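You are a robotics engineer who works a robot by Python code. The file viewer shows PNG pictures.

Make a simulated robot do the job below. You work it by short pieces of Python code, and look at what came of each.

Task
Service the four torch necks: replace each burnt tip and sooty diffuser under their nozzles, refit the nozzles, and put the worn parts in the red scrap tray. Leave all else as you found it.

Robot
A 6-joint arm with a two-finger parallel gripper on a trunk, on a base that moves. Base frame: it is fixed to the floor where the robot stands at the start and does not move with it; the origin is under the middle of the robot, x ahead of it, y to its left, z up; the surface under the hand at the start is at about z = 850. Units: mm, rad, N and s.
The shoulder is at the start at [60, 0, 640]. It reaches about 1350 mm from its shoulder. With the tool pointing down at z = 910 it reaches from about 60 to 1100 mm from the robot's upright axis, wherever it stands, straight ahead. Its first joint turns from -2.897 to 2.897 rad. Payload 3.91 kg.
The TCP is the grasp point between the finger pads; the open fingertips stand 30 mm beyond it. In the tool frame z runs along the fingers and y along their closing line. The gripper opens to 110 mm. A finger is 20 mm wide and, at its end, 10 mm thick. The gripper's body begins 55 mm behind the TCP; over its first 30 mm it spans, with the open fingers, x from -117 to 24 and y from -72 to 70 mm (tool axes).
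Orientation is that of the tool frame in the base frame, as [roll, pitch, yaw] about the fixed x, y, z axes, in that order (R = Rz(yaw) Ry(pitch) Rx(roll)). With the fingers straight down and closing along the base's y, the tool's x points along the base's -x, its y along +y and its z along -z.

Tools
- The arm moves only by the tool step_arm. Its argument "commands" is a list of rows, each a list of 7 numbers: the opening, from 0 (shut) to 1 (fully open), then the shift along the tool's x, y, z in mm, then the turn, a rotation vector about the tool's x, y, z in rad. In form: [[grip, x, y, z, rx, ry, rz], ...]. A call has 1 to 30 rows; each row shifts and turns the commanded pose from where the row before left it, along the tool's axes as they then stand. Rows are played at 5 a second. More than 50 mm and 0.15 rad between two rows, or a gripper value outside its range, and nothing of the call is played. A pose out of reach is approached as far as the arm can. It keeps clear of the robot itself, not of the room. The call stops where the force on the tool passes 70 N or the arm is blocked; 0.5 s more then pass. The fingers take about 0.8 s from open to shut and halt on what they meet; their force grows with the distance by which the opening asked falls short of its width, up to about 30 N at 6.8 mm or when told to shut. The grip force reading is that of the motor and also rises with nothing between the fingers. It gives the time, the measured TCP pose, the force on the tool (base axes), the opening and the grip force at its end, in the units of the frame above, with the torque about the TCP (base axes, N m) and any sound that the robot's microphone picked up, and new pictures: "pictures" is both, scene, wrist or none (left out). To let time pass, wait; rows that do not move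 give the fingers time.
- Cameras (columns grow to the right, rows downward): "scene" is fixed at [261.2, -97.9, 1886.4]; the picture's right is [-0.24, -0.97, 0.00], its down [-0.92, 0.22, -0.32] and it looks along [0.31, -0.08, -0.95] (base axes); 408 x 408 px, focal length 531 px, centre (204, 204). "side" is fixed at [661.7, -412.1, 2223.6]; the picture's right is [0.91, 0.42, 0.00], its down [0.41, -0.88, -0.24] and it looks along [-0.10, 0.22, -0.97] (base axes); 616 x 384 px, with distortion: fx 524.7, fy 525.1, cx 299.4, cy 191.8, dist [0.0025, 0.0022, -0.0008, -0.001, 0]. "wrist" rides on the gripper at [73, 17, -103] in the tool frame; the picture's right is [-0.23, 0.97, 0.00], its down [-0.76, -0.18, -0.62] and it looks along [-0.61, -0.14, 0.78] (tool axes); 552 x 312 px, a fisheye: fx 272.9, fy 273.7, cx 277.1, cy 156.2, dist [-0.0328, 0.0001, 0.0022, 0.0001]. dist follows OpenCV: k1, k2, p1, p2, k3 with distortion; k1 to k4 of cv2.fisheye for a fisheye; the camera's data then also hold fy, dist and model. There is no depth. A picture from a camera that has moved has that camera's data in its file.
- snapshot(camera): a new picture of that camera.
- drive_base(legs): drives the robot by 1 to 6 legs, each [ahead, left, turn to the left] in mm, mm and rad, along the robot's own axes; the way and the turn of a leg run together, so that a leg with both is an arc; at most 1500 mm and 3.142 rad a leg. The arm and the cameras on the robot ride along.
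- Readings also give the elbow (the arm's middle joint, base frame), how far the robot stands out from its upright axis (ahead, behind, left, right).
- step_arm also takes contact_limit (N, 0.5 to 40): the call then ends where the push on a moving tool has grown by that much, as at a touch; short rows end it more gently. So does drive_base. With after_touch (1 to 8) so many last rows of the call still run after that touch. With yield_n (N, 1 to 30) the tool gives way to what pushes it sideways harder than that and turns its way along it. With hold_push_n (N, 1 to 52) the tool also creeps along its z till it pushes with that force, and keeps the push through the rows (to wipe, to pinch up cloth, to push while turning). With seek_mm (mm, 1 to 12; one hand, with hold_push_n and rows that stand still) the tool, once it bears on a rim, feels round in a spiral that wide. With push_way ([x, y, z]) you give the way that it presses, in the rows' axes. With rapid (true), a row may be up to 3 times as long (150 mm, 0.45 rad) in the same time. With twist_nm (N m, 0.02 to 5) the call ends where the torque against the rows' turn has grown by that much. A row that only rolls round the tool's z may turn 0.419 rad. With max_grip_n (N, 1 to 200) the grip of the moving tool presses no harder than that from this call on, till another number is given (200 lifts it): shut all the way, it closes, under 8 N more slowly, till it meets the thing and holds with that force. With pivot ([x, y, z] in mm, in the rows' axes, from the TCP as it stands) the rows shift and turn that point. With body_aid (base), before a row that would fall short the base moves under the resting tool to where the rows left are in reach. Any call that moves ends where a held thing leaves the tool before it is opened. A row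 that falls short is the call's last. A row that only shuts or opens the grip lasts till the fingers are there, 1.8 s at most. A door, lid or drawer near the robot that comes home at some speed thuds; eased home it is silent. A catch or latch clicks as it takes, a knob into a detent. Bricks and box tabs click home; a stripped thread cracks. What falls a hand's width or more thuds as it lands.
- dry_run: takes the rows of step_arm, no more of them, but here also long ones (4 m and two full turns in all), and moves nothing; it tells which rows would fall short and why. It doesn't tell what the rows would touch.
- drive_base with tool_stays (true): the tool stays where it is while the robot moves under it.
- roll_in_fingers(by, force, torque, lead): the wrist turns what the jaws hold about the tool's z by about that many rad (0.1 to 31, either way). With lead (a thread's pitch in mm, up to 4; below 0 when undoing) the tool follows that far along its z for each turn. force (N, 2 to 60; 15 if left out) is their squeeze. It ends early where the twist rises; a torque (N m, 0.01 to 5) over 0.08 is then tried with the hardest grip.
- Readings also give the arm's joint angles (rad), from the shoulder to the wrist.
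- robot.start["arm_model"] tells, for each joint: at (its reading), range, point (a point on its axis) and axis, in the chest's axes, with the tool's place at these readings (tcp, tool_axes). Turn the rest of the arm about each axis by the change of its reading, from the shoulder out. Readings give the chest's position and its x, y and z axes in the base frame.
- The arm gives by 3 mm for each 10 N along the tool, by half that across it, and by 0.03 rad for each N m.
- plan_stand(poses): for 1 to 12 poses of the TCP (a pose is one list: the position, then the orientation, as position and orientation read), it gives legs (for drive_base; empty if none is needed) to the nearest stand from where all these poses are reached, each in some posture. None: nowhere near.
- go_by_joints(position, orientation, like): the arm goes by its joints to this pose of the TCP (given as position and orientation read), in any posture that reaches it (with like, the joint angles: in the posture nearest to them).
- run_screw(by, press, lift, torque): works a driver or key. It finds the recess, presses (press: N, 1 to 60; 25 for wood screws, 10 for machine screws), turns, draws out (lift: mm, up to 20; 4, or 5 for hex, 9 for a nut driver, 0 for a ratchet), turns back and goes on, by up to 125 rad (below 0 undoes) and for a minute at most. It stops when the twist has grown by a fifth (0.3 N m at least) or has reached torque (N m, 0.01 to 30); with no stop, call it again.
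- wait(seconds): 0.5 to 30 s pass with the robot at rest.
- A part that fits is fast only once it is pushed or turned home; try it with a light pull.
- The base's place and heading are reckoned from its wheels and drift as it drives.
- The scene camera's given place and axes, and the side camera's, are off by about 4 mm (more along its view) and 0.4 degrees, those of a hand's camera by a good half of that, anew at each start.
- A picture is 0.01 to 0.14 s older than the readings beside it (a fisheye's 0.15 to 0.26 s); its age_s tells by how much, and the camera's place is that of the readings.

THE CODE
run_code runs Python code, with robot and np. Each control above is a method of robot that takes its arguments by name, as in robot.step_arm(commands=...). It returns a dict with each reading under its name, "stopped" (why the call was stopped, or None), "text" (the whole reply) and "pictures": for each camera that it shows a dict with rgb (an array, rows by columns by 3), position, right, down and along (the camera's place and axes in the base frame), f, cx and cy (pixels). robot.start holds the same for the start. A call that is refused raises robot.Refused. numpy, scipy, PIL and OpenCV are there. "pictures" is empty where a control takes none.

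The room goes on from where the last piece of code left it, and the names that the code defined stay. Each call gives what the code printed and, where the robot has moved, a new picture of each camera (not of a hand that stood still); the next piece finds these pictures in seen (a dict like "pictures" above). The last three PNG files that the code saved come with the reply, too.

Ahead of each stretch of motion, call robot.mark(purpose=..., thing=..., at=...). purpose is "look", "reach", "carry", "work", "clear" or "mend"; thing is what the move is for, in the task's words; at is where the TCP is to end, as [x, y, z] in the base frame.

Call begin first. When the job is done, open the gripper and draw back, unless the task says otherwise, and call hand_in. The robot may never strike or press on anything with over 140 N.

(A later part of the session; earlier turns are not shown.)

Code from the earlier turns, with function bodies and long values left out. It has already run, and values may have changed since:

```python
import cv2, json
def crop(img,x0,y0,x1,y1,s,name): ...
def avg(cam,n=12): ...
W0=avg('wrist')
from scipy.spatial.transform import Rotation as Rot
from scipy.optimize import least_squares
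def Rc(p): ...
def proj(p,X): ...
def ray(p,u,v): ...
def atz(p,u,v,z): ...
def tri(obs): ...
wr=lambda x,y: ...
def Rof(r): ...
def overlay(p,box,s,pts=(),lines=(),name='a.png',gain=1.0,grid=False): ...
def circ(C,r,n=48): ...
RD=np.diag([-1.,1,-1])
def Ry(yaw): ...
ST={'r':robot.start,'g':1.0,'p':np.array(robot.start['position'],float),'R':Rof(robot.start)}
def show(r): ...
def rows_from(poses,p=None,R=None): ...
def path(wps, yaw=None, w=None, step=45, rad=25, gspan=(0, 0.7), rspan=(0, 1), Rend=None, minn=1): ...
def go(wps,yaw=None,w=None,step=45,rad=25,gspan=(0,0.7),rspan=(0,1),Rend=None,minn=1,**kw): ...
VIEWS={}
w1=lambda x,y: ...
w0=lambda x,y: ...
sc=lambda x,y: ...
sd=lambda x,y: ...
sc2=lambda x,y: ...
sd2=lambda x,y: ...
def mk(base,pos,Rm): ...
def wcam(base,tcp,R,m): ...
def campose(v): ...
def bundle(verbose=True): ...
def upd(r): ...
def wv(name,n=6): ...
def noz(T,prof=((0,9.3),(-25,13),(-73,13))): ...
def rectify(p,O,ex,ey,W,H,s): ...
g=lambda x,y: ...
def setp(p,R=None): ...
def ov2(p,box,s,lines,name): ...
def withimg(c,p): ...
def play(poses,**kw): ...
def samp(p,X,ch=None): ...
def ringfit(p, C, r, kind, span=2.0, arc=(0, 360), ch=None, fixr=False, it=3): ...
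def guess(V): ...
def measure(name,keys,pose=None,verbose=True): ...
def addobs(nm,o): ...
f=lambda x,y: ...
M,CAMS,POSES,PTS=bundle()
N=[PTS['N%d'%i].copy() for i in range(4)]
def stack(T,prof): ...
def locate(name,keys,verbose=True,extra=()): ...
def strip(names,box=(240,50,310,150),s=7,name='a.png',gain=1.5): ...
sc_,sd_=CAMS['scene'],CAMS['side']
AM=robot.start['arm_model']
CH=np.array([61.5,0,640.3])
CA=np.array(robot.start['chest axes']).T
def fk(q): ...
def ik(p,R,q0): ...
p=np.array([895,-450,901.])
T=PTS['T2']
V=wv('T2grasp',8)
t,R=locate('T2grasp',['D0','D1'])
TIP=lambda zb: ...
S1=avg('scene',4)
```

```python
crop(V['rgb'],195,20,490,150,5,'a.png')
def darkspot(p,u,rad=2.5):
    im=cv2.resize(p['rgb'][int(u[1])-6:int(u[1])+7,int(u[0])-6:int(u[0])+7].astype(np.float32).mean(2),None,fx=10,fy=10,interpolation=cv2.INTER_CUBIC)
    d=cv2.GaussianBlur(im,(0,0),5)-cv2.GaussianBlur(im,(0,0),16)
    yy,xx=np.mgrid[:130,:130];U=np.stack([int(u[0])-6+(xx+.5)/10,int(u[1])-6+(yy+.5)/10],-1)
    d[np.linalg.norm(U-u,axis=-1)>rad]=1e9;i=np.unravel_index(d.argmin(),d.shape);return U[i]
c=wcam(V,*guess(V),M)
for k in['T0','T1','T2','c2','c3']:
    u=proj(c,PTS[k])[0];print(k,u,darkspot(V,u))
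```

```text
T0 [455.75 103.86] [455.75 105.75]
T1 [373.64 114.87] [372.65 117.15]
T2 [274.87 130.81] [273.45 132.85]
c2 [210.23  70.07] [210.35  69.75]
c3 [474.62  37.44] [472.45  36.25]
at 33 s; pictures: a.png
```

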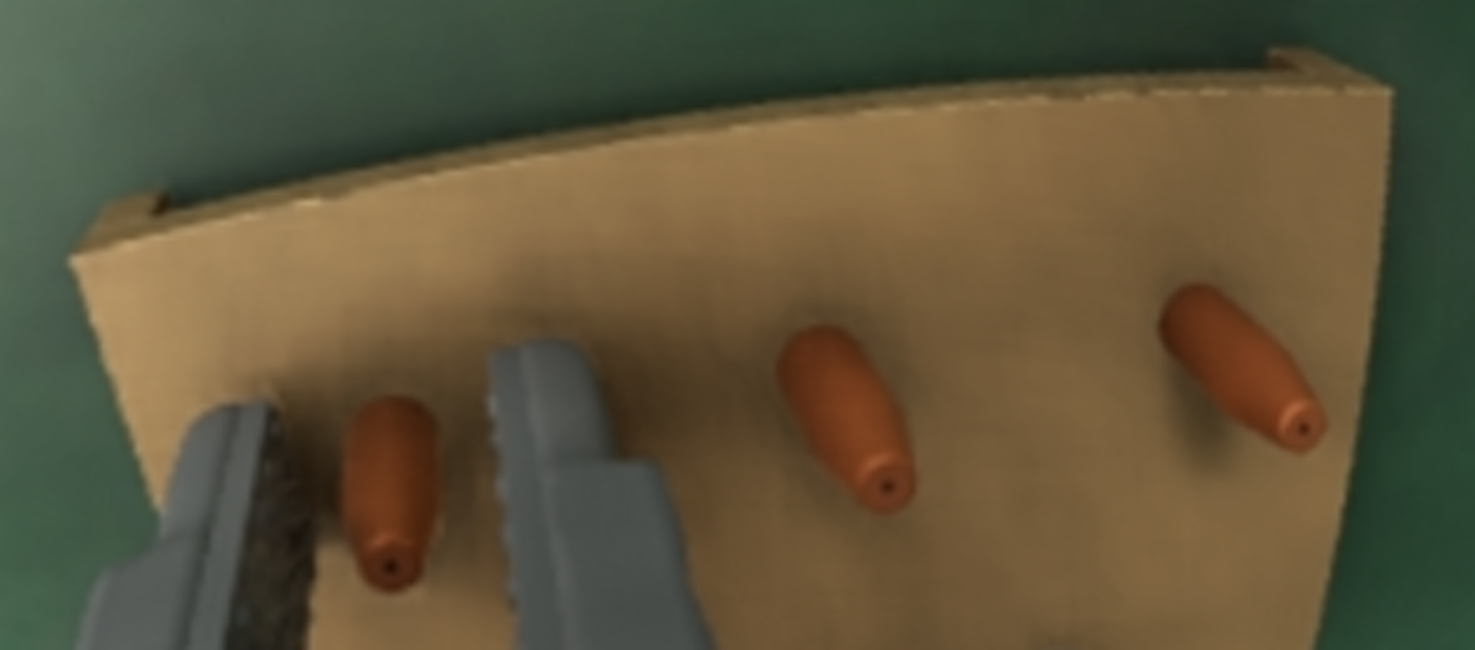

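```python
f=lambda x,y:np.array([195+x/5,20+y/5])
addobs('T2grasp',{'T2':np.array([273.2,133.3]),'T1':f(887,487),'T0':f(1303,428),'c2':f(71,261),'c3':f(1392,92)})
for nm,ks in [('t1grasp',['N1','N2','N3','b0','b1','b2']),('t1out',['N1','N2','N3','b0','b1','b2'])]:
    addobs(nm,measure(nm,ks,POSES[nm],verbose=False))
P_old,C_old=dict(POSES),dict(CAMS)
M,C_,P_,PTS=bundle();POSES.update(P_);CAMS.update(C_)
N=[PTS['N%d'%i].copy() for i in range(4)]
t,R=POSES['T2grasp'];print('tip top in tool',R.T@(PTS['T2']-t),R[:2,2])
overlay(CAMS['T2grasp'],(225,65,325,160),10,lines=stack(PTS['T2'],TIP(PTS['T2'][2]-26.5)),pts=[t+R@[0,0,z] for z in(30,20,10,0)],name='a.png',gain=1.3)
t,R=POSES['t1out']
def tcirc(t,R,c,r): return t+(circ(c,r))@R.T
overlay(CAMS['t1out'],(235,40,315,145),11,lines=stack(N[0],[(1015,4),(1015,7),(1010,9.3),(968,12.5)])+[tcirc(t,R,[0.3,0.2,z],r) for z,r in[(7,3),(33.5,5),(44,3.3)]],name='b.png',gain=1.5)
```

```text
cost 41.47302085577966 188 mount [-1.81  0.9   0.05] [-1.22  0.95  1.1 ] fing [-0.74 -0.05  0.96]
T2grasp [444.63  -0.72 905.44] [444.3  -1.6 904.9] [446.04  -1.13 906.74]
label [ 459.59 -134.16 1033.26] [ 459.6 -133.7 1034.4] [ 460.94 -133.42 1034.58]
n1above [ 579.34 -112.79 1100.64] [ 577.4 -113.8 1102.5] [ 578.62 -112.83 1101.44]
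n1down [ 412.89 -134.33  915.39] [ 412.9 -134.8  915.1] [ 413.3  -134.24  915.41]
n1grasp [ 585.91 -115.54 1017.55] [ 585.6 -115.6 1016.8] [ 585.06 -114.3  1017.26]
n1pull [ 584.15 -113.74 1028.58] [ 585.2 -113.6 1029.3] [ 582.85 -113.69 1027.94]
n1set [ 413.88 -133.36  898.2 ] [ 414.1 -132.9  897.9] [ 412.72 -133.38  895.38]
start [ 560.37  114.16 1216.42] [ 560.7  114.9 1215.9] [ 560.06  114.05 1216.21]
t1above [ 581.29 -112.39 1079.18] [ 581.7 -112.5 1078.3] [ 581.95 -113.25 1077.89]
t1grasp [ 582.42 -113.94 1048.96] [ 582.7 -113.6 1049.1] [ 582.28 -114.27 1048.42]
t1out [ 583.75 -114.54 1080.69] [ 583.7 -115.  1081.7] [ 583.72 -114.15 1082.71]
N0 [ 583.82 -114.2  1043.06]
N1 [ 582.4  -194.01 1043.1 ]
N2 [ 580.93 -273.8  1043.09]
N3 [ 579.44 -353.57 1043.07]
b0 [645.23 -73.89 864.32]
b1 [585.62 -72.35 864.26]
b2 [ 578.92 -395.35  864.32]
c0 [539.03 126.7  869.64]
c1 [536.11 -33.83 869.49]
c2 [415.9  -30.98 869.76]
c3 [419.25 128.88 869.54]
D0 [506.17  79.17 890.88]
D1 [506.6   37.32 890.79]
T0 [448.48  98.58 896.07]
T1 [447.53  48.29 896.02]
T2 [446.43  -1.84 895.98]
tip top in tool [-1.82 -1.12  9.46] [-0. -0.]
at 33 s; pictures: a.png, b.png
```

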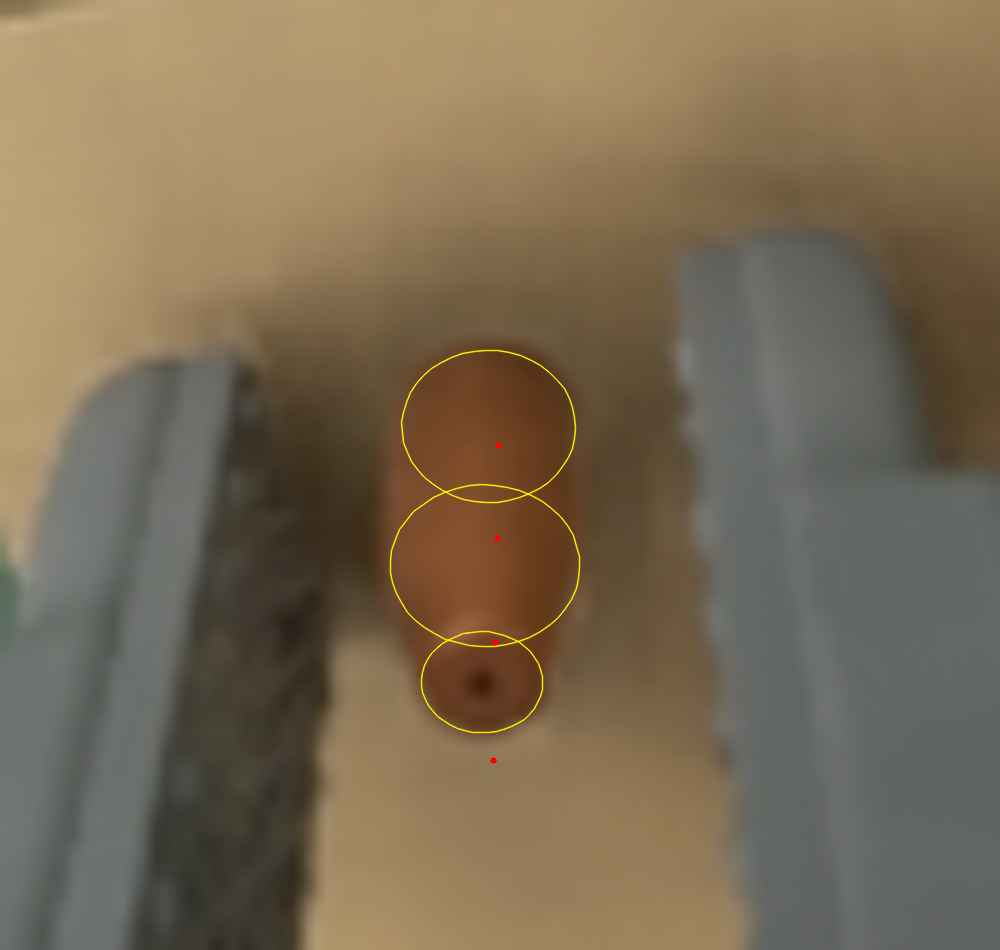

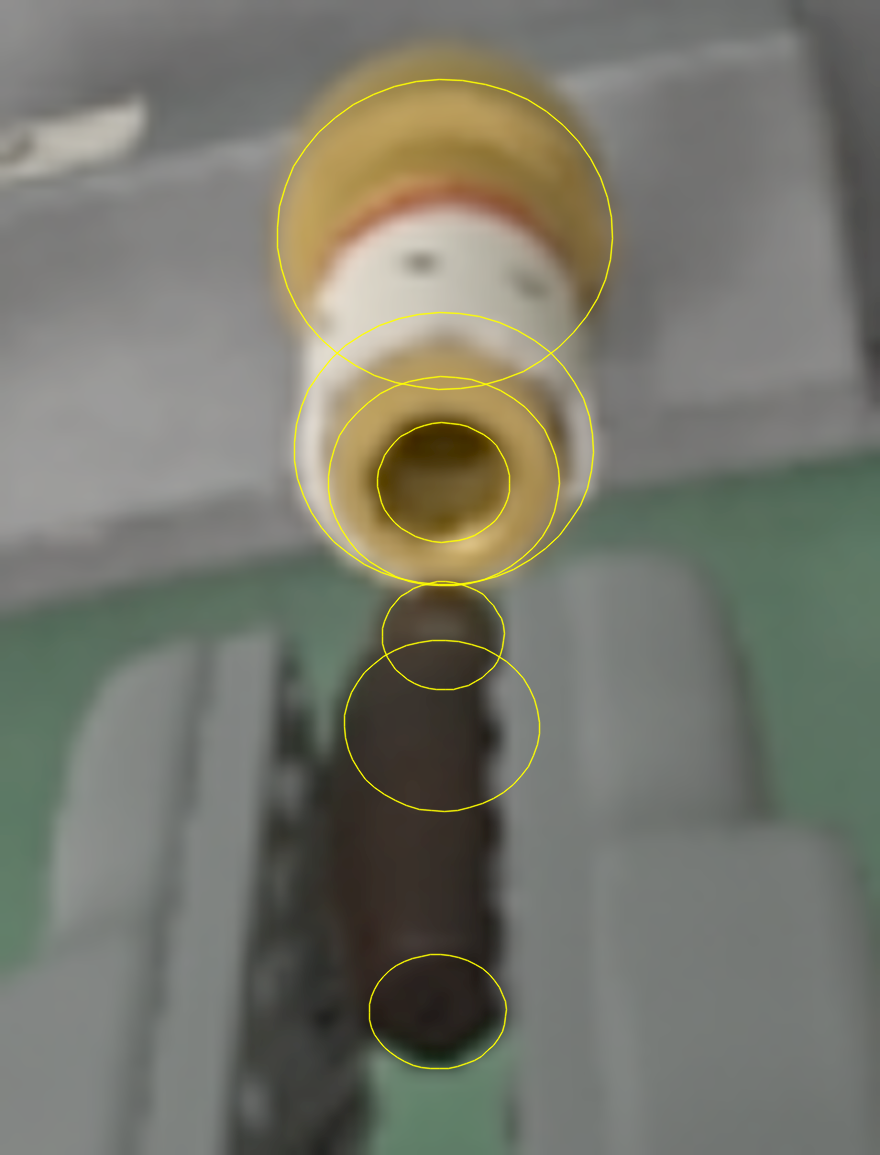

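```python
setp(POSES['T2grasp'][0],RD)
q=np.array([PTS['T2'][0],PTS['T2'][1],903.0])
r=play([(q,RD,20/110),(q,RD,16/110),(q,RD,0.0)])
V=wv('T2held',6)
robot.mark(purpose='carry',thing='new tip',at=[583.8,-114.2,1048.5])
r=go([q+[0,0,14]],step=7,contact_limit=12)
if not r['stopped']:
    x,y=N[0][:2]
    r=go([[q[0],q[1],1085],[x,y,1100],[x,y,1068]],rad=[70,22])
    V=wv('T2over',10)
    t,R=locate('T2over',['N1','N2','N3','b0','b1','b2'])
    overlay(CAMS['T2over'],(235,40,315,145),11,lines=stack(N[0],[(1015,4),(1015,7)])+[tcirc(t,R,[0,0,z],r) for z,r in[(7,3),(33.5,5),(44,3.3)]],name='b.png',gain=1.5)
    strip(['T2grasp','T2held','T2over'])
```

```text
t 34.2 pos [447.2, -1.4, 902.5] yaw 0.001 zax [-0.004, -0.0006] F [0.4, 0.1, 0.3] T [0.04, 0.03, 0.0] w 9.7 gf 29.6 j7 -0.002 stop None
   > mean force: [0.35, 0.01, 0.43]
   > joints allow a turn about the tool's z of: [2.967, -2.967]
   cmd [446.43  -1.84 903.  ] meas-cmd [ 0.77  0.44 -0.5 ]
   cam-cmd [ 2.86  0.44 -0.63] rot [-2.85  2.48 -2.86]
t 35.3 pos [447.0, -3.2, 915.1] yaw 0.001 zax [-0.004, -0.0006] F [-0.5, -0.6, 0.2] T [-0.01, 0.0, 0.03] w 9.7 gf 30.0 j7 -0.005 stop None
   > joints allow a turn about the tool's z of: [2.967, -2.967]
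   cmd [446.43  -1.84 917.  ] meas-cmd [ 0.57 -1.36 -1.9 ]
t 37.8 pos [584.3, -115.3, 1068.9] yaw 0.001 zax [-0.002, 0.0006] F [0.8, 0.2, -0.1] T [0.03, 0.03, 0.0] w 9.7 gf 29.6 j7 -0.215 stop None
   > joints allow a turn about the tool's z of: [3.142, -2.793]
   cmd [ 583.82 -114.2  1068.  ] meas-cmd [ 0.48 -1.1   0.9 ]
   cam-cmd [-0.14  1.22  0.2 ] rot [ 1.64  1.05 -0.58]
   LOC T2over tcp [ 584.63 -114.02 1069.76] tips [ 584.57 -113.97 1039.76] tilt [-1.92  1.4 ] read [ 584.3 -115.3 1068.9] cost 1.7 ['N1', 'N2', 'N3', 'b0', 'b1', 'b2']
at 38 s; pictures: scene, wrist, side, b.png, a.png
```

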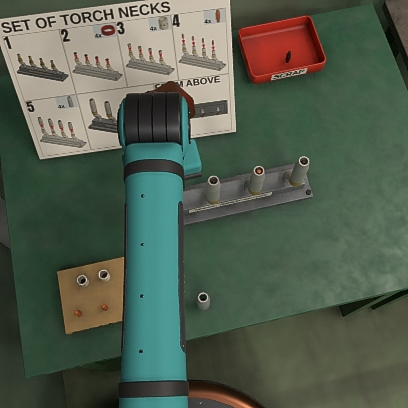

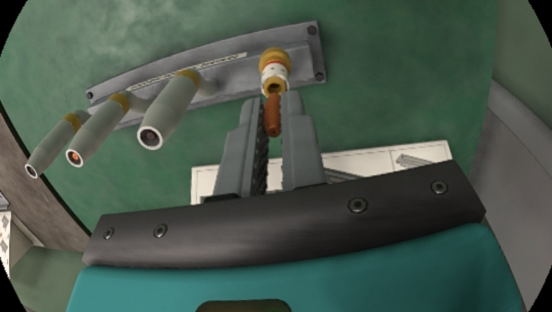

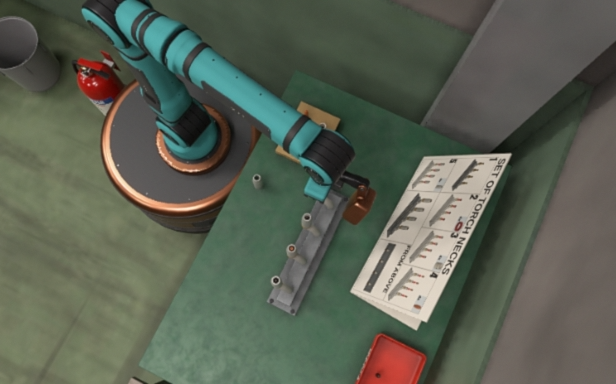

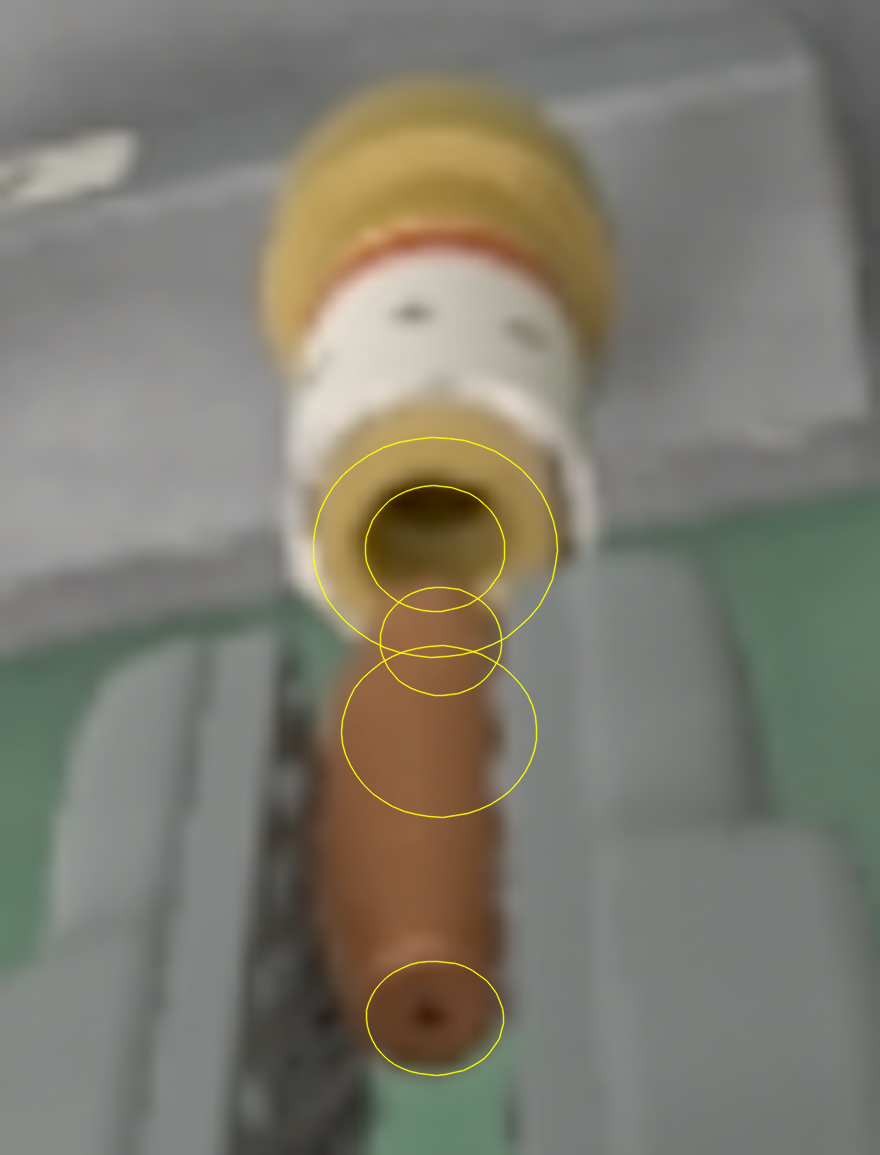

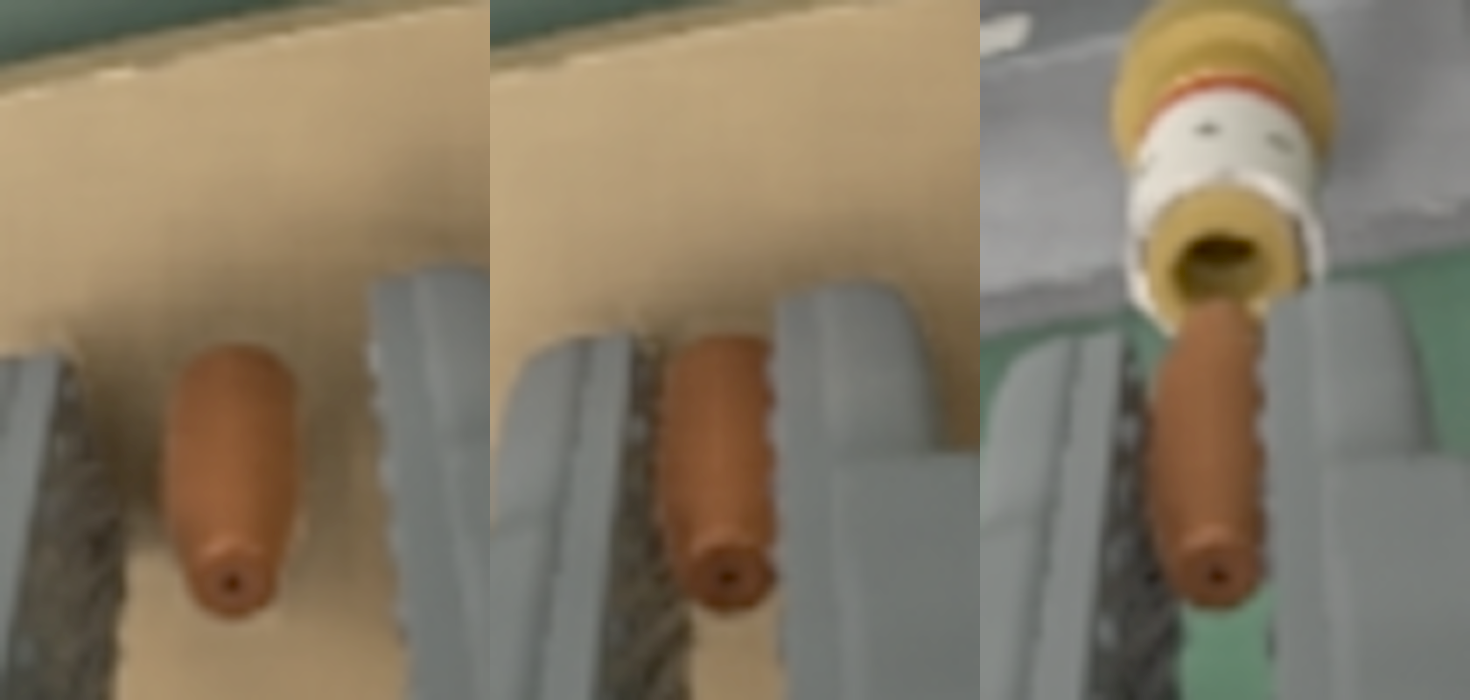

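```python
setp(POSES['T2over'][0],RD)
x,y=584.15,-114.15
r=play([(np.array([x,y,z]),RD,0) for z in [1065,1061,1058,1055,1052,1050,1048.5,1047,1046,1045]],contact_limit=6)
V=wv('T2in',8)
t,R=locate('T2in',['N1','N2','N3','b1','b2'])
strip(['t1held','T2over','T2in'])
```

```text
t 40.1 pos [584.0, -115.6, 1046.6] yaw 0.001 zax [-0.001, 0.0016] F [1.0, 0.6, 0.6] T [0.01, -0.02, 0.01] w 9.7 gf 30.0 j7 -0.216 stop stopped in row 9: the force on the tool changed by as much as was asked; the commanded pose now lies on the row's line, as far along as the tool got
   > joints allow a turn about the tool's z of: [3.142, -2.793]
   > stopped in row 9: the force on the tool changed by as much as was asked; the commanded pose now lies on the row's line, as far along as the tool got
   cmd [ 584.15 -114.15 1046.6 ] meas-cmd [-0.15 -1.45  0.  ]
   cam-cmd [ 1.22 -0.69 -0.59] rot [ 1.76  0.82 -2.99]
   LOC T2in tcp [ 584.92 -114.49 1046.57] tips [ 584.89 -114.45 1016.57] tilt [-1.04  1.37] read [ 584.  -115.6 1046.6] cost 0.9 ['N1', 'N2', 'N3', 'b1', 'b2']
at 40 s; pictures: scene, wrist, side, a.png
```

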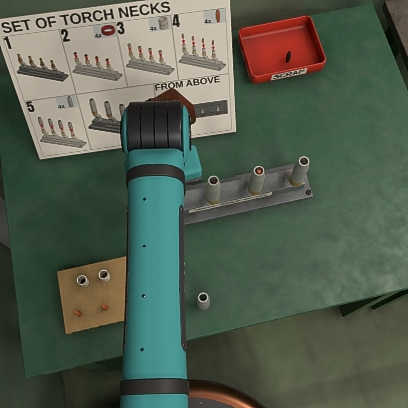

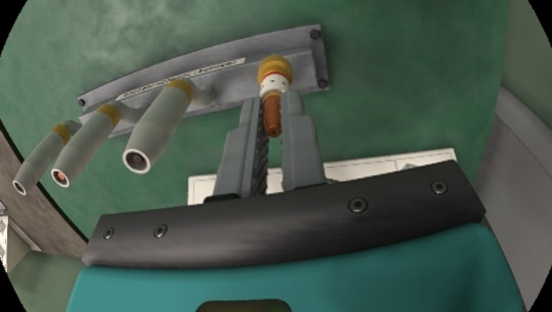

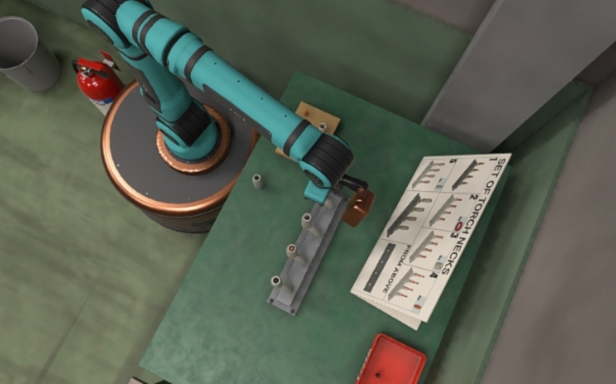

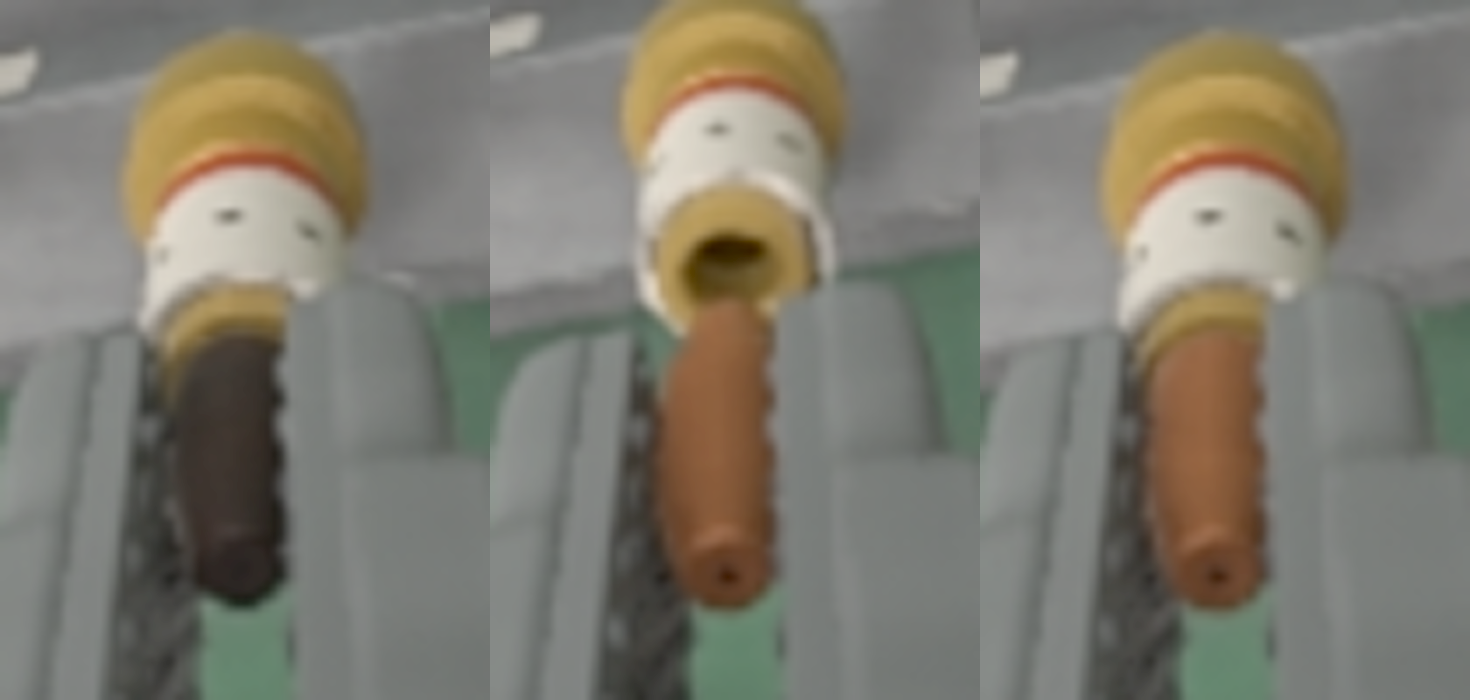

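```python
obs=[]
for nm in ['T2grasp','label']:
    C,r_,e=ringfit(CAMS[nm],[413,-133,923.5],8.0,'ridge',span=3.5,it=4);print(nm,C,r_,e);obs.append((CAMS[nm],*proj(CAMS[nm],C)[0]))
print(tri(obs))
c0=wcam(W0,np.zeros(3),np.eye(3),M)
def toolcam(nm,Rz=RD):
    return wcam(VIEWS[nm],np.zeros(3),Rz,M)
for nm in['n1grasp','n1held','n1set','n1rel']:
    print(nm,ringfit(toolcam(nm),[-1.5,0,25.6],7.0,+1,span=2,arc=(90,270)))
strip(['n1held','n1set2','n1rel'],box=(235,65,315,205),s=6)
robot.mark(purpose='clear',thing='new tip',at=[584,-114,1085])
p=ST['p'].copy()
r=play([(p,RD,22/110)])
V=wv('T2rel',8);locate('T2rel',['N1','N2','N3','b1','b2'])
strip(['t1grasp','T2rel'],name='b.png')
```

```text
T2grasp [ 412.77 -131.46  923.5 ] 7.898774699221437 0.0057792586907403996
label [ 413.79 -133.51  923.5 ] 8.031673841397174 0.019702863311992985
(array([ 413.65, -133.66,  922.24]), [array([0.3, 0.4]), array([-0.2, -0.3])])
n1grasp (array([-1.39,  0.99, 25.6 ]), np.float64(7.053297041216902), np.float64(0.03295804233857054))
n1held (array([-0.98, -0.29, 25.6 ]), np.float64(7.013174453004312), np.float64(0.05206410115904629))
n1set (array([-1.54,  0.02, 25.6 ]), np.float64(7.0777506123660245), np.float64(0.06653465059255428))
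n1rel (array([-1.29, -0.26, 25.6 ]), np.float64(6.965683866049778), np.float64(0.06391426378151949))
t 40.7 pos [583.9, -115.2, 1045.8] yaw 0.001 zax [-0.001, 0.0016] F [0.5, 0.2, 0.5] T [0.02, -0.03, 0.02] w 22.4 gf 0.0 j7 -0.216 stop None
   > mean force: [0.59, 0.15, 0.06]
   > joints allow a turn about the tool's z of: [3.142, -2.793]
   cmd [ 584.15 -114.15 1046.6 ] meas-cmd [-0.25 -1.05 -0.8 ]
   cam-cmd [ 0.29 -1.02 -0.96] rot [ 2.97  0.2  -2.41]
   LOC T2rel tcp [ 584.06 -114.52 1046.33] tips [ 584.02 -114.48 1016.33] tilt [-1.14  1.24] read [ 583.9 -115.2 1045.8] cost 0.9 ['N1', 'N2', 'N3', 'b1', 'b2']
at 41 s; pictures: scene, wrist, side, a.png, b.png
```

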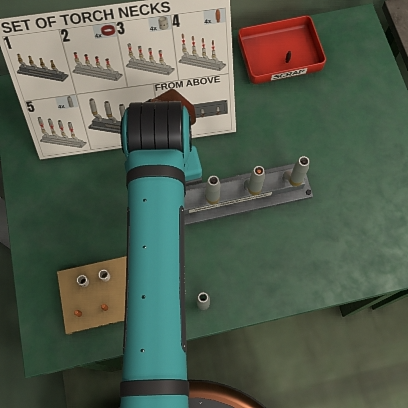

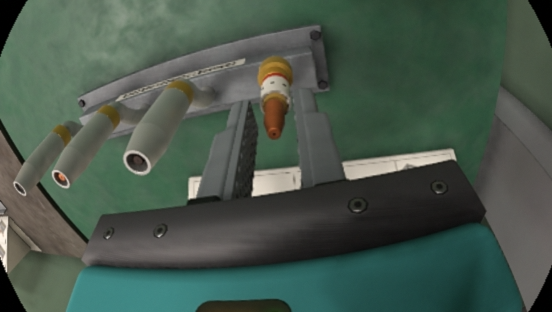

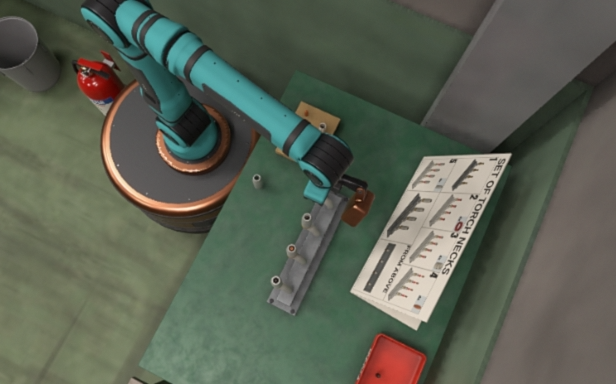

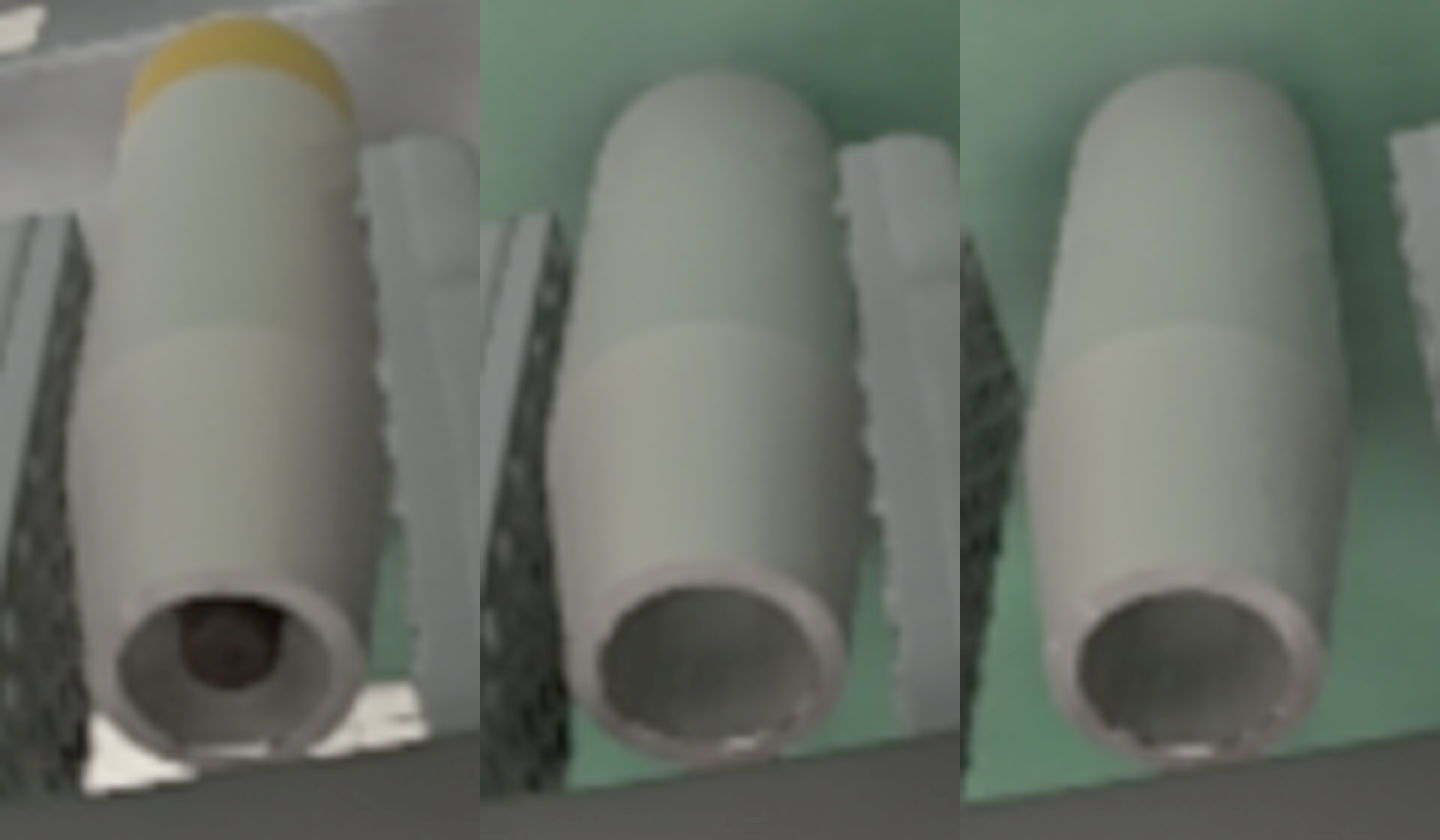

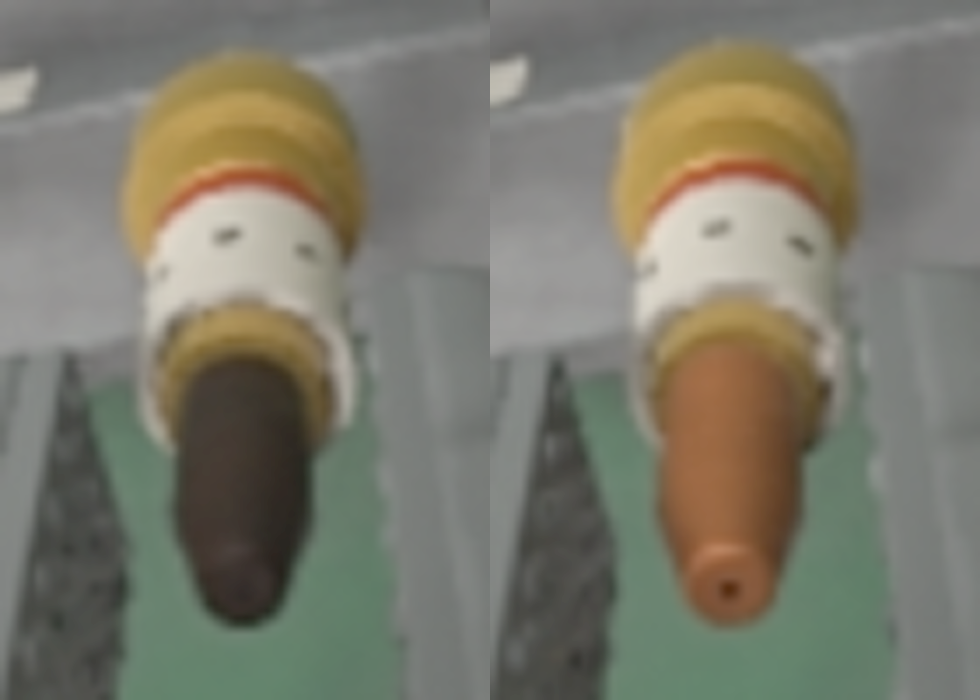

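```python
setp(POSES['T2rel'][0],RD)
p=ST['p'].copy()
robot.mark(purpose='reach',thing='nozzle of neck 1',at=[413.2,-133.6,897])
r=go([[p[0],p[1],1098],[413.6,-133.9,1085],[413.6,-133.9,896.5]],rad=[22,70],w=40,gspan=(0.15,0.6))
V=wv('n1re',8)
def nozfit(nm,ztop):
    # nozzle in the hand's frame (base-aligned axes, TCP at 0): top ring and bottom edge
    c=toolcam(nm)
    a=ringfit(c,[0,0,ztop],7.0,+1,span=2.5,arc=(90,270),it=4)
    b=ringfit(c,[a[0][0],a[0][1],ztop-74],12.5,-1,span=2.5,arc=(110,250),fixr=True,it=4,ch=[1,-1,0])
    print('   NOZ',nm,'top',a[0],'r %.2f e %.2f'%a[1:],'bottom',b[0],'e %.2f'%b[2]);return a[0],b[0]
nozfit('n1rel',24.5);nozfit('n1set',24.5)
zt=922.5-guess(V)[0][2];a,b=nozfit('n1re',zt)
overlay(toolcam('n1re'),(225,65,325,205),7,lines=[circ(a,7),circ(b,12.5)],name='a.png',gain=1.4)
```

```text
t 43.4 pos [411.3, -133.3, 897.0] yaw 0.001 zax [-0.003, 0.0056] F [-0.8, -0.1, -0.6] T [-0.01, 0.0, -0.03] w 39.9 gf 0.0 j7 -0.365 stop None
   > joints allow a turn about the tool's z of: [3.316, -2.618]
   cmd [ 413.6 -133.9  896.5] meas-cmd [-2.3  0.6  0.5]
   cam-cmd [-2.41  1.99  0.79] rot [ 4.45  1.92 -0.99]
   NOZ n1rel top [-0.3  -0.51 24.5 ] r 7.06 e 0.06 bottom [ -0.11  -0.44 -49.5 ] e 0.16
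   NOZ n1set top [-0.58 -0.22 24.5 ] r 7.16 e 0.08 bottom [  0.52  -0.17 -49.5 ] e 0.17
   NOZ n1re top [-1.23 -0.07 25.36] r 6.69 e 0.00 bottom [  0.87  -0.98 -48.64] e 0.16
at 43 s; pictures: scene, wrist, side, a.png
```

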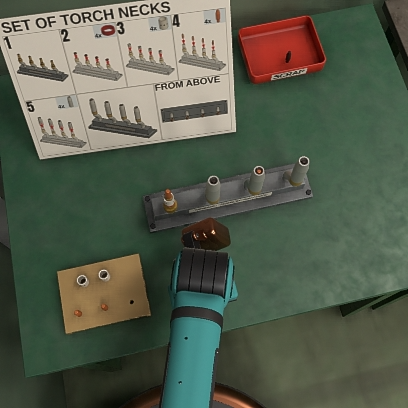

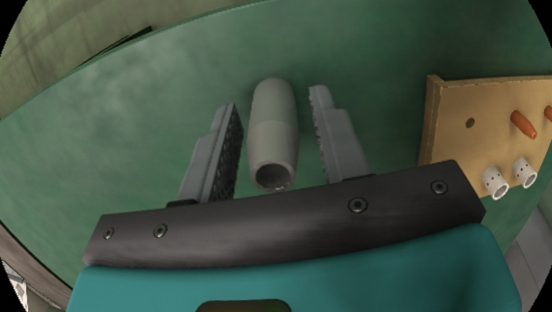

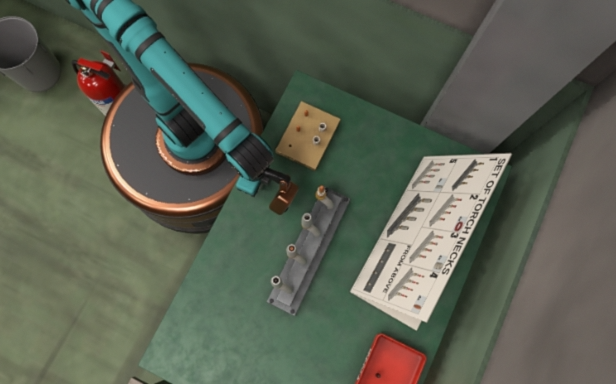

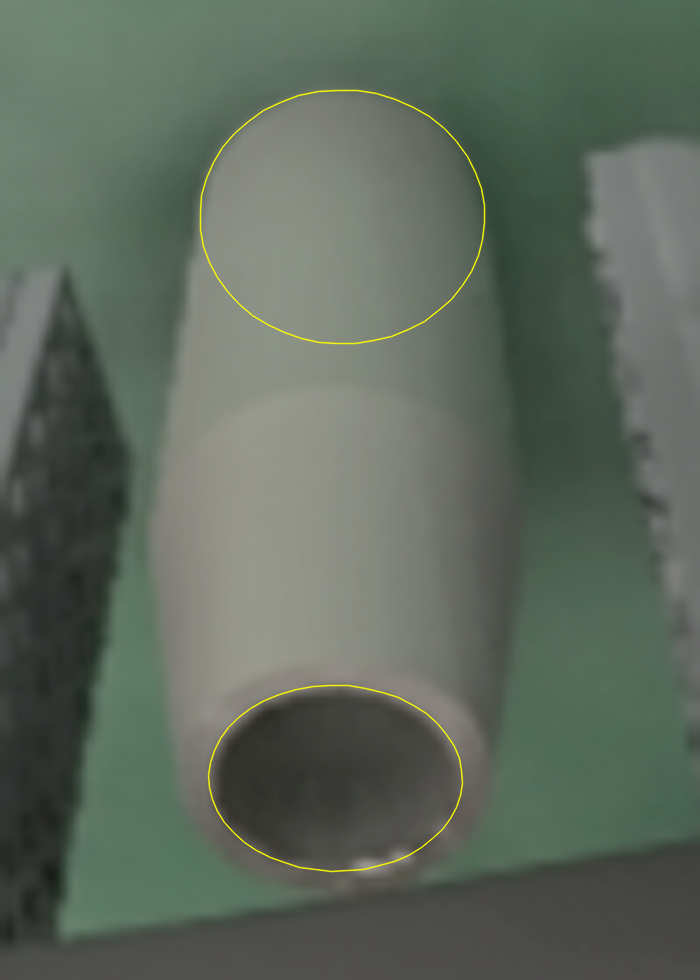

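```python
for nm in['n1set','n1set2','n1rel','n1re']:
    V=VIEWS[nm];c=wcam(V,*guess(V),M)
    u=darkspot(V,proj(c,PTS['T1'])[0],3)
    t,R=locate(nm,['D0','D1'],extra=[(PTS['T1'],u,0.3)])
    a=ringfit(CAMS[nm],[413,-133.6,922.4],7.0,+1,span=2.5,arc=(90,270),it=4,fixr=True)
    b=ringfit(CAMS[nm],[413,-133.6,848.4],12.5,-1,span=2.5,arc=(110,250),fixr=True,it=4,ch=[1,-1,0])
    print(a,b)
strip(['n1set2','n1rel','n1re'],box=(235,65,315,205),s=6)
```

```text
LOC n1set tcp [ 414.03 -133.84  898.32] tips [ 414.06 -133.87  868.32] tilt [ 1.14 -1.12] read [ 414.1 -132.9  897.9] cost 2.9 ['D0', 'D1']
(array([ 413.55, -134.11,  922.4 ]), 7.0, np.float64(0.08336977132414142)) (array([ 414.76, -134.11,  848.4 ]), 12.5, np.float64(0.17412766543928815))
   LOC n1set2 tcp [ 413.53 -133.97  896.85] tips [ 413.54 -134.05  866.85] tilt [ 0.35 -2.69] read [ 414.  -133.1  897.9] cost 1.2 ['D0', 'D1']
(array([ 411.92, -133.89,  922.4 ]), 7.0, np.float64(0.084448012289317)) (array([ 413.91, -134.39,  848.4 ]), 12.5, np.float64(0.1612516632811466))
   LOC n1rel tcp [ 413.61 -134.41  897.19] tips [ 413.58 -134.47  867.19] tilt [-0.9  -1.77] read [ 413.7 -132.7  898.1] cost 2.2 ['D0', 'D1']
(array([ 412.7 , -134.71,  922.4 ]), 7.0, np.float64(0.08236724484409996)) (array([ 413.21, -134.83,  848.4 ]), 12.5, np.float64(0.16752888157723925))
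   LOC n1re tcp [ 411.87 -133.48  899.06] tips [ 411.82 -133.3   869.06] tilt [-1.4   6.06] read [ 411.3 -133.3  897. ] cost 3.7 ['D0', 'D1']
(array([ 412.66, -134.18,  922.4 ]), 7.0, np.float64(0.07674150017678046)) (array([ 413.43, -134.45,  848.4 ]), 12.5, np.float64(0.16235507565872992))
at 43 s; pictures: a.png
```

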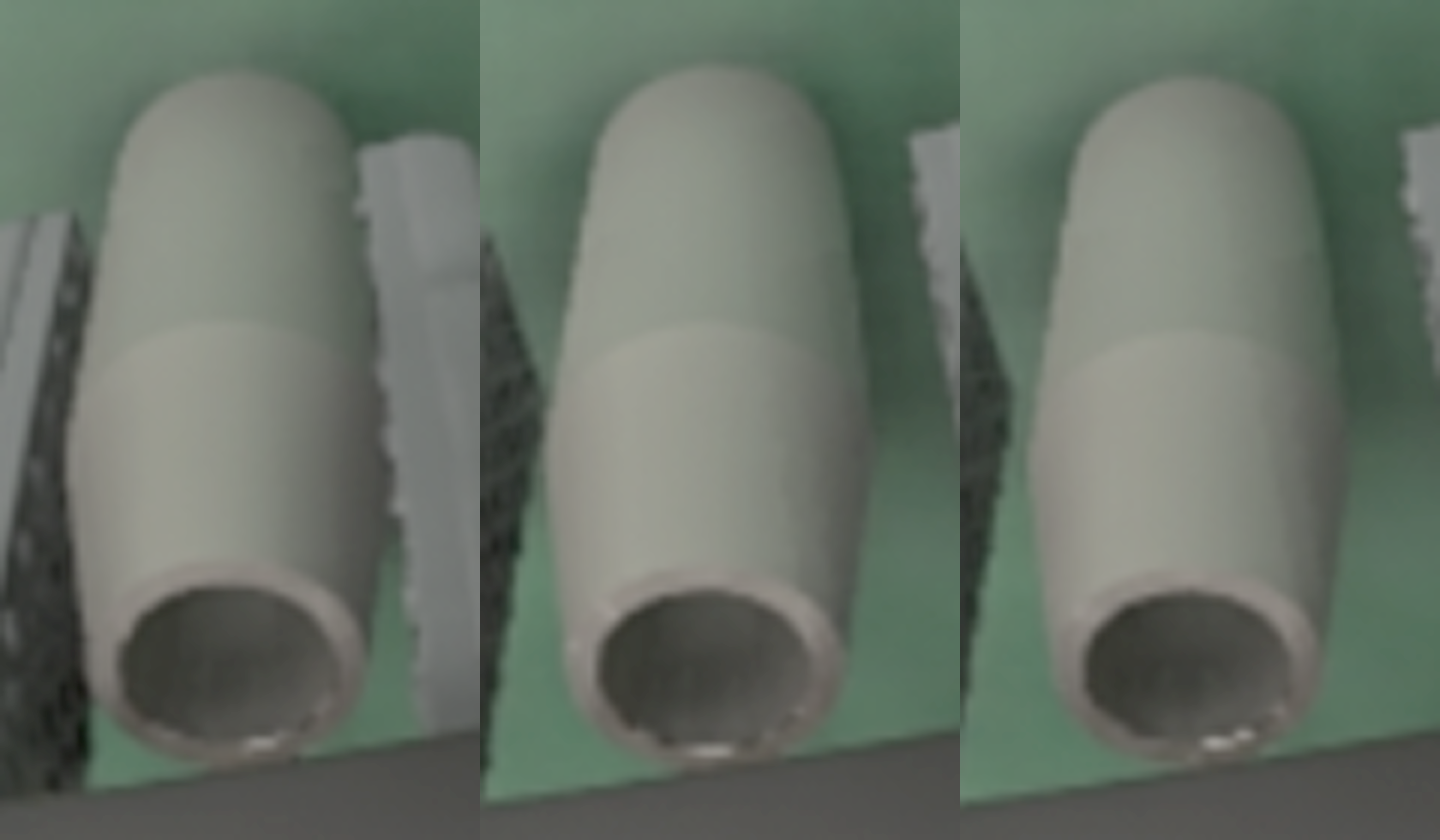

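```python
setp(POSES['n1re'][0],RD)
q=np.array([413.1,-134.3,897.5])
r=play([(q,RD,36/110),(q,RD,30/110),(q,RD,0.0)])
V=wv('n1reheld',6)
robot.mark(purpose='carry',thing='nozzle of neck 1',at=[583.8,-114.2,1018])
x,y=N[0][:2]
r=go([[q[0],q[1],1110],[x,y,1125],[x,y,1072]],rad=[70,22],step=42)
V=wv('n1over',8)
t,R=locate('n1over',['N1','N2','N3','b0','b1','b2'])
def nozfit(nm,ztop):
    c=toolcam(nm)
    a=ringfit(c,[0,0,ztop],7.0,+1,span=2.5,arc=(90,270),it=4,fixr=True)
    b=ringfit(c,[a[0][0],a[0][1],ztop-74],12.5,-1,span=2.0,arc=(110,250),fixr=True,it=4,ch=[1,-1,0] if 'over' not in nm else [0,0,1])
    print('   NOZ',nm,'top',a[0],'e %.2f'%a[2],'bottom',b[0],'e %.2f'%b[2]);return a[0],b[0]
nozfit('n1reheld',24.9);a,b=nozfit('n1over',24.9)
overlay(toolcam('n1over'),(225,35,325,205),6,lines=[circ(a,7),circ(b,12.5)],name='a.png',gain=1.4)
```

```text
t 44.5 pos [413.7, -134.2, 895.6] yaw 0.001 zax [-0.004, 0.0056] F [-1.0, -0.7, 0.2] T [-0.01, 0.03, -0.01] w 24.6 gf 30.7 j7 -0.367 stop None
   > mean force: [-0.32, -0.36, 0.04]
   > joints allow a turn about the tool's z of: [3.316, -2.618]
   cmd [ 413.1 -134.3  897.5] meas-cmd [ 0.6  0.1 -1.9]
   cam-cmd [ 1.58  0.81 -1.4 ] rot [ 3.12  2.07 -0.17]
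t 47.4 pos [585.3, -116.7, 1066.9] yaw -0.001 zax [0.001, 0.0026] F [0.5, 0.0, -0.7] T [-0.03, -0.01, -0.01] w 24.6 gf 30.3 j7 -0.218 stop None
   > joints allow a turn about the tool's z of: [3.142, -2.793]
   cmd [ 583.82 -114.2  1072.  ] meas-cmd [ 1.48 -2.5  -5.1 ]
   cam-cmd [ 0.15 -2.23 -3.42] rot [ 0.18  0.17 -0.67]
   LOC n1over tcp [ 585.29 -117.19 1070.06] tips [ 585.36 -116.8  1040.06] tilt [ 2.22 13.02] read [ 585.3 -116.7 1066.9] cost 45.9 ['N1', 'N2', 'N3', 'b0', 'b1', 'b2']
   NOZ n1reheld top [ 1.24 -0.39 24.9 ] e 0.08 bottom [  0.92  -0.64 -49.1 ] e 0.17
   NOZ n1over top [ 1.22 -0.38 24.9 ] e 0.08 bottom [  1.18  -0.62 -49.1 ] e 0.13
at 47 s; pictures: scene, wrist, side, a.png
```

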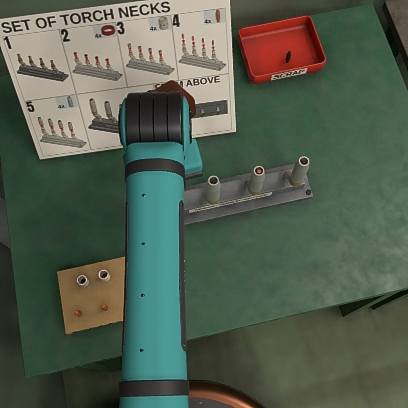

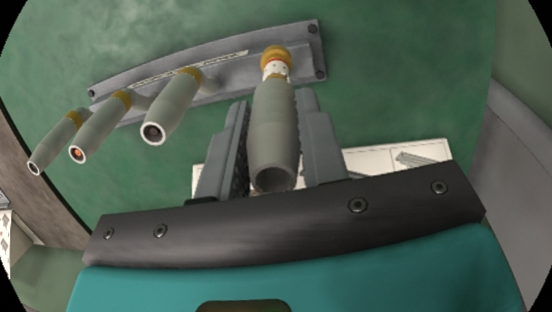

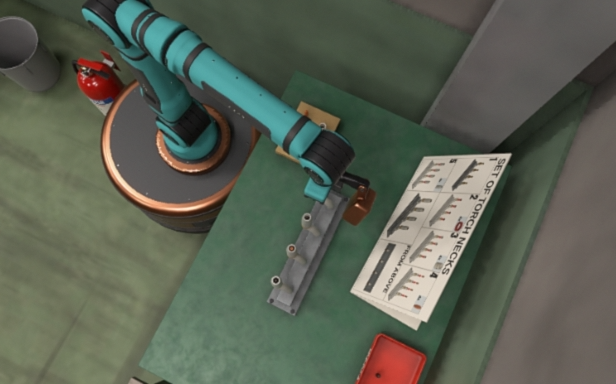

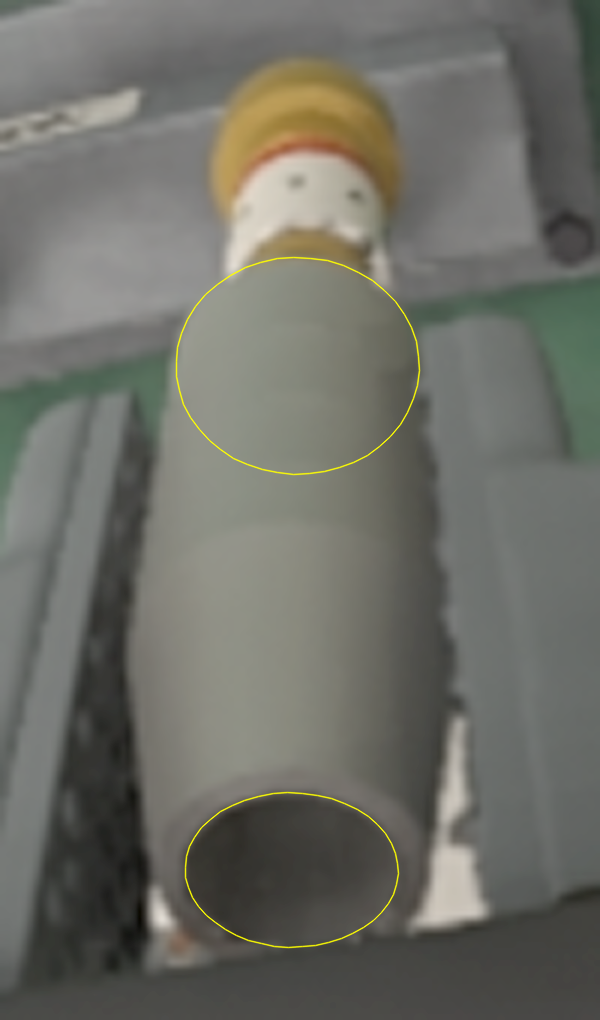

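```python
measure('n1over',['N1','N2','N3','b0','b1','b2'])
measure('n1over',['N1','N2','N3','b0','b1','b2'],POSES['n1over'])
overlay(CAMS['n1over'],(20,10,340,190),4,lines=[circ(PTS[k],8 if k[0]=='N' else 6) for k in ['N1','N2','N3','b0','b1','b2']],name='a.png',gain=1.3)
```

```text
n1over N1 [-3.41  2.71] r 7.64 e 0.05 [152.73 133.86]
n1over N2 [2.44 1.7 ] r 9.56 e 1.73 [ 77.49 161.5 ]
n1over N3 [ 1.2  -1.56] r 4.79 e 0.31 [ 31.15 173.63]
n1over b0 [-2.89 -1.99] r 5.83 e 0.24 [319.8   75.08]
n1over b1 [-1.88 -2.03] r 5.64 e 0.22 [312.49  28.73]
n1over b2 [-1.75  3.45] r 6.19 e 0.43 [91.08 93.52]
n1over N1 [-2.52  1.4 ] r 7.71 e 0.03 [152.72 133.84]
n1over N2 [-0.51  0.29] r 8.62 e 2.75 [ 75.29 158.83]
n1over N3 [ 0.01 -0.9 ] r 4.74 e 0.34 [ 31.18 173.64]
n1over b0 [-0.33 -0.45] r 5.91 e 0.22 [319.77  75.11]
n1over b1 [ 0.05 -0.04] r 5.67 e 0.22 [312.47  28.7 ]
n1over b2 [-0.15  1.42] r 1.78 e 0.09 [89.89 96.02]
at 47 s; pictures: a.png
```

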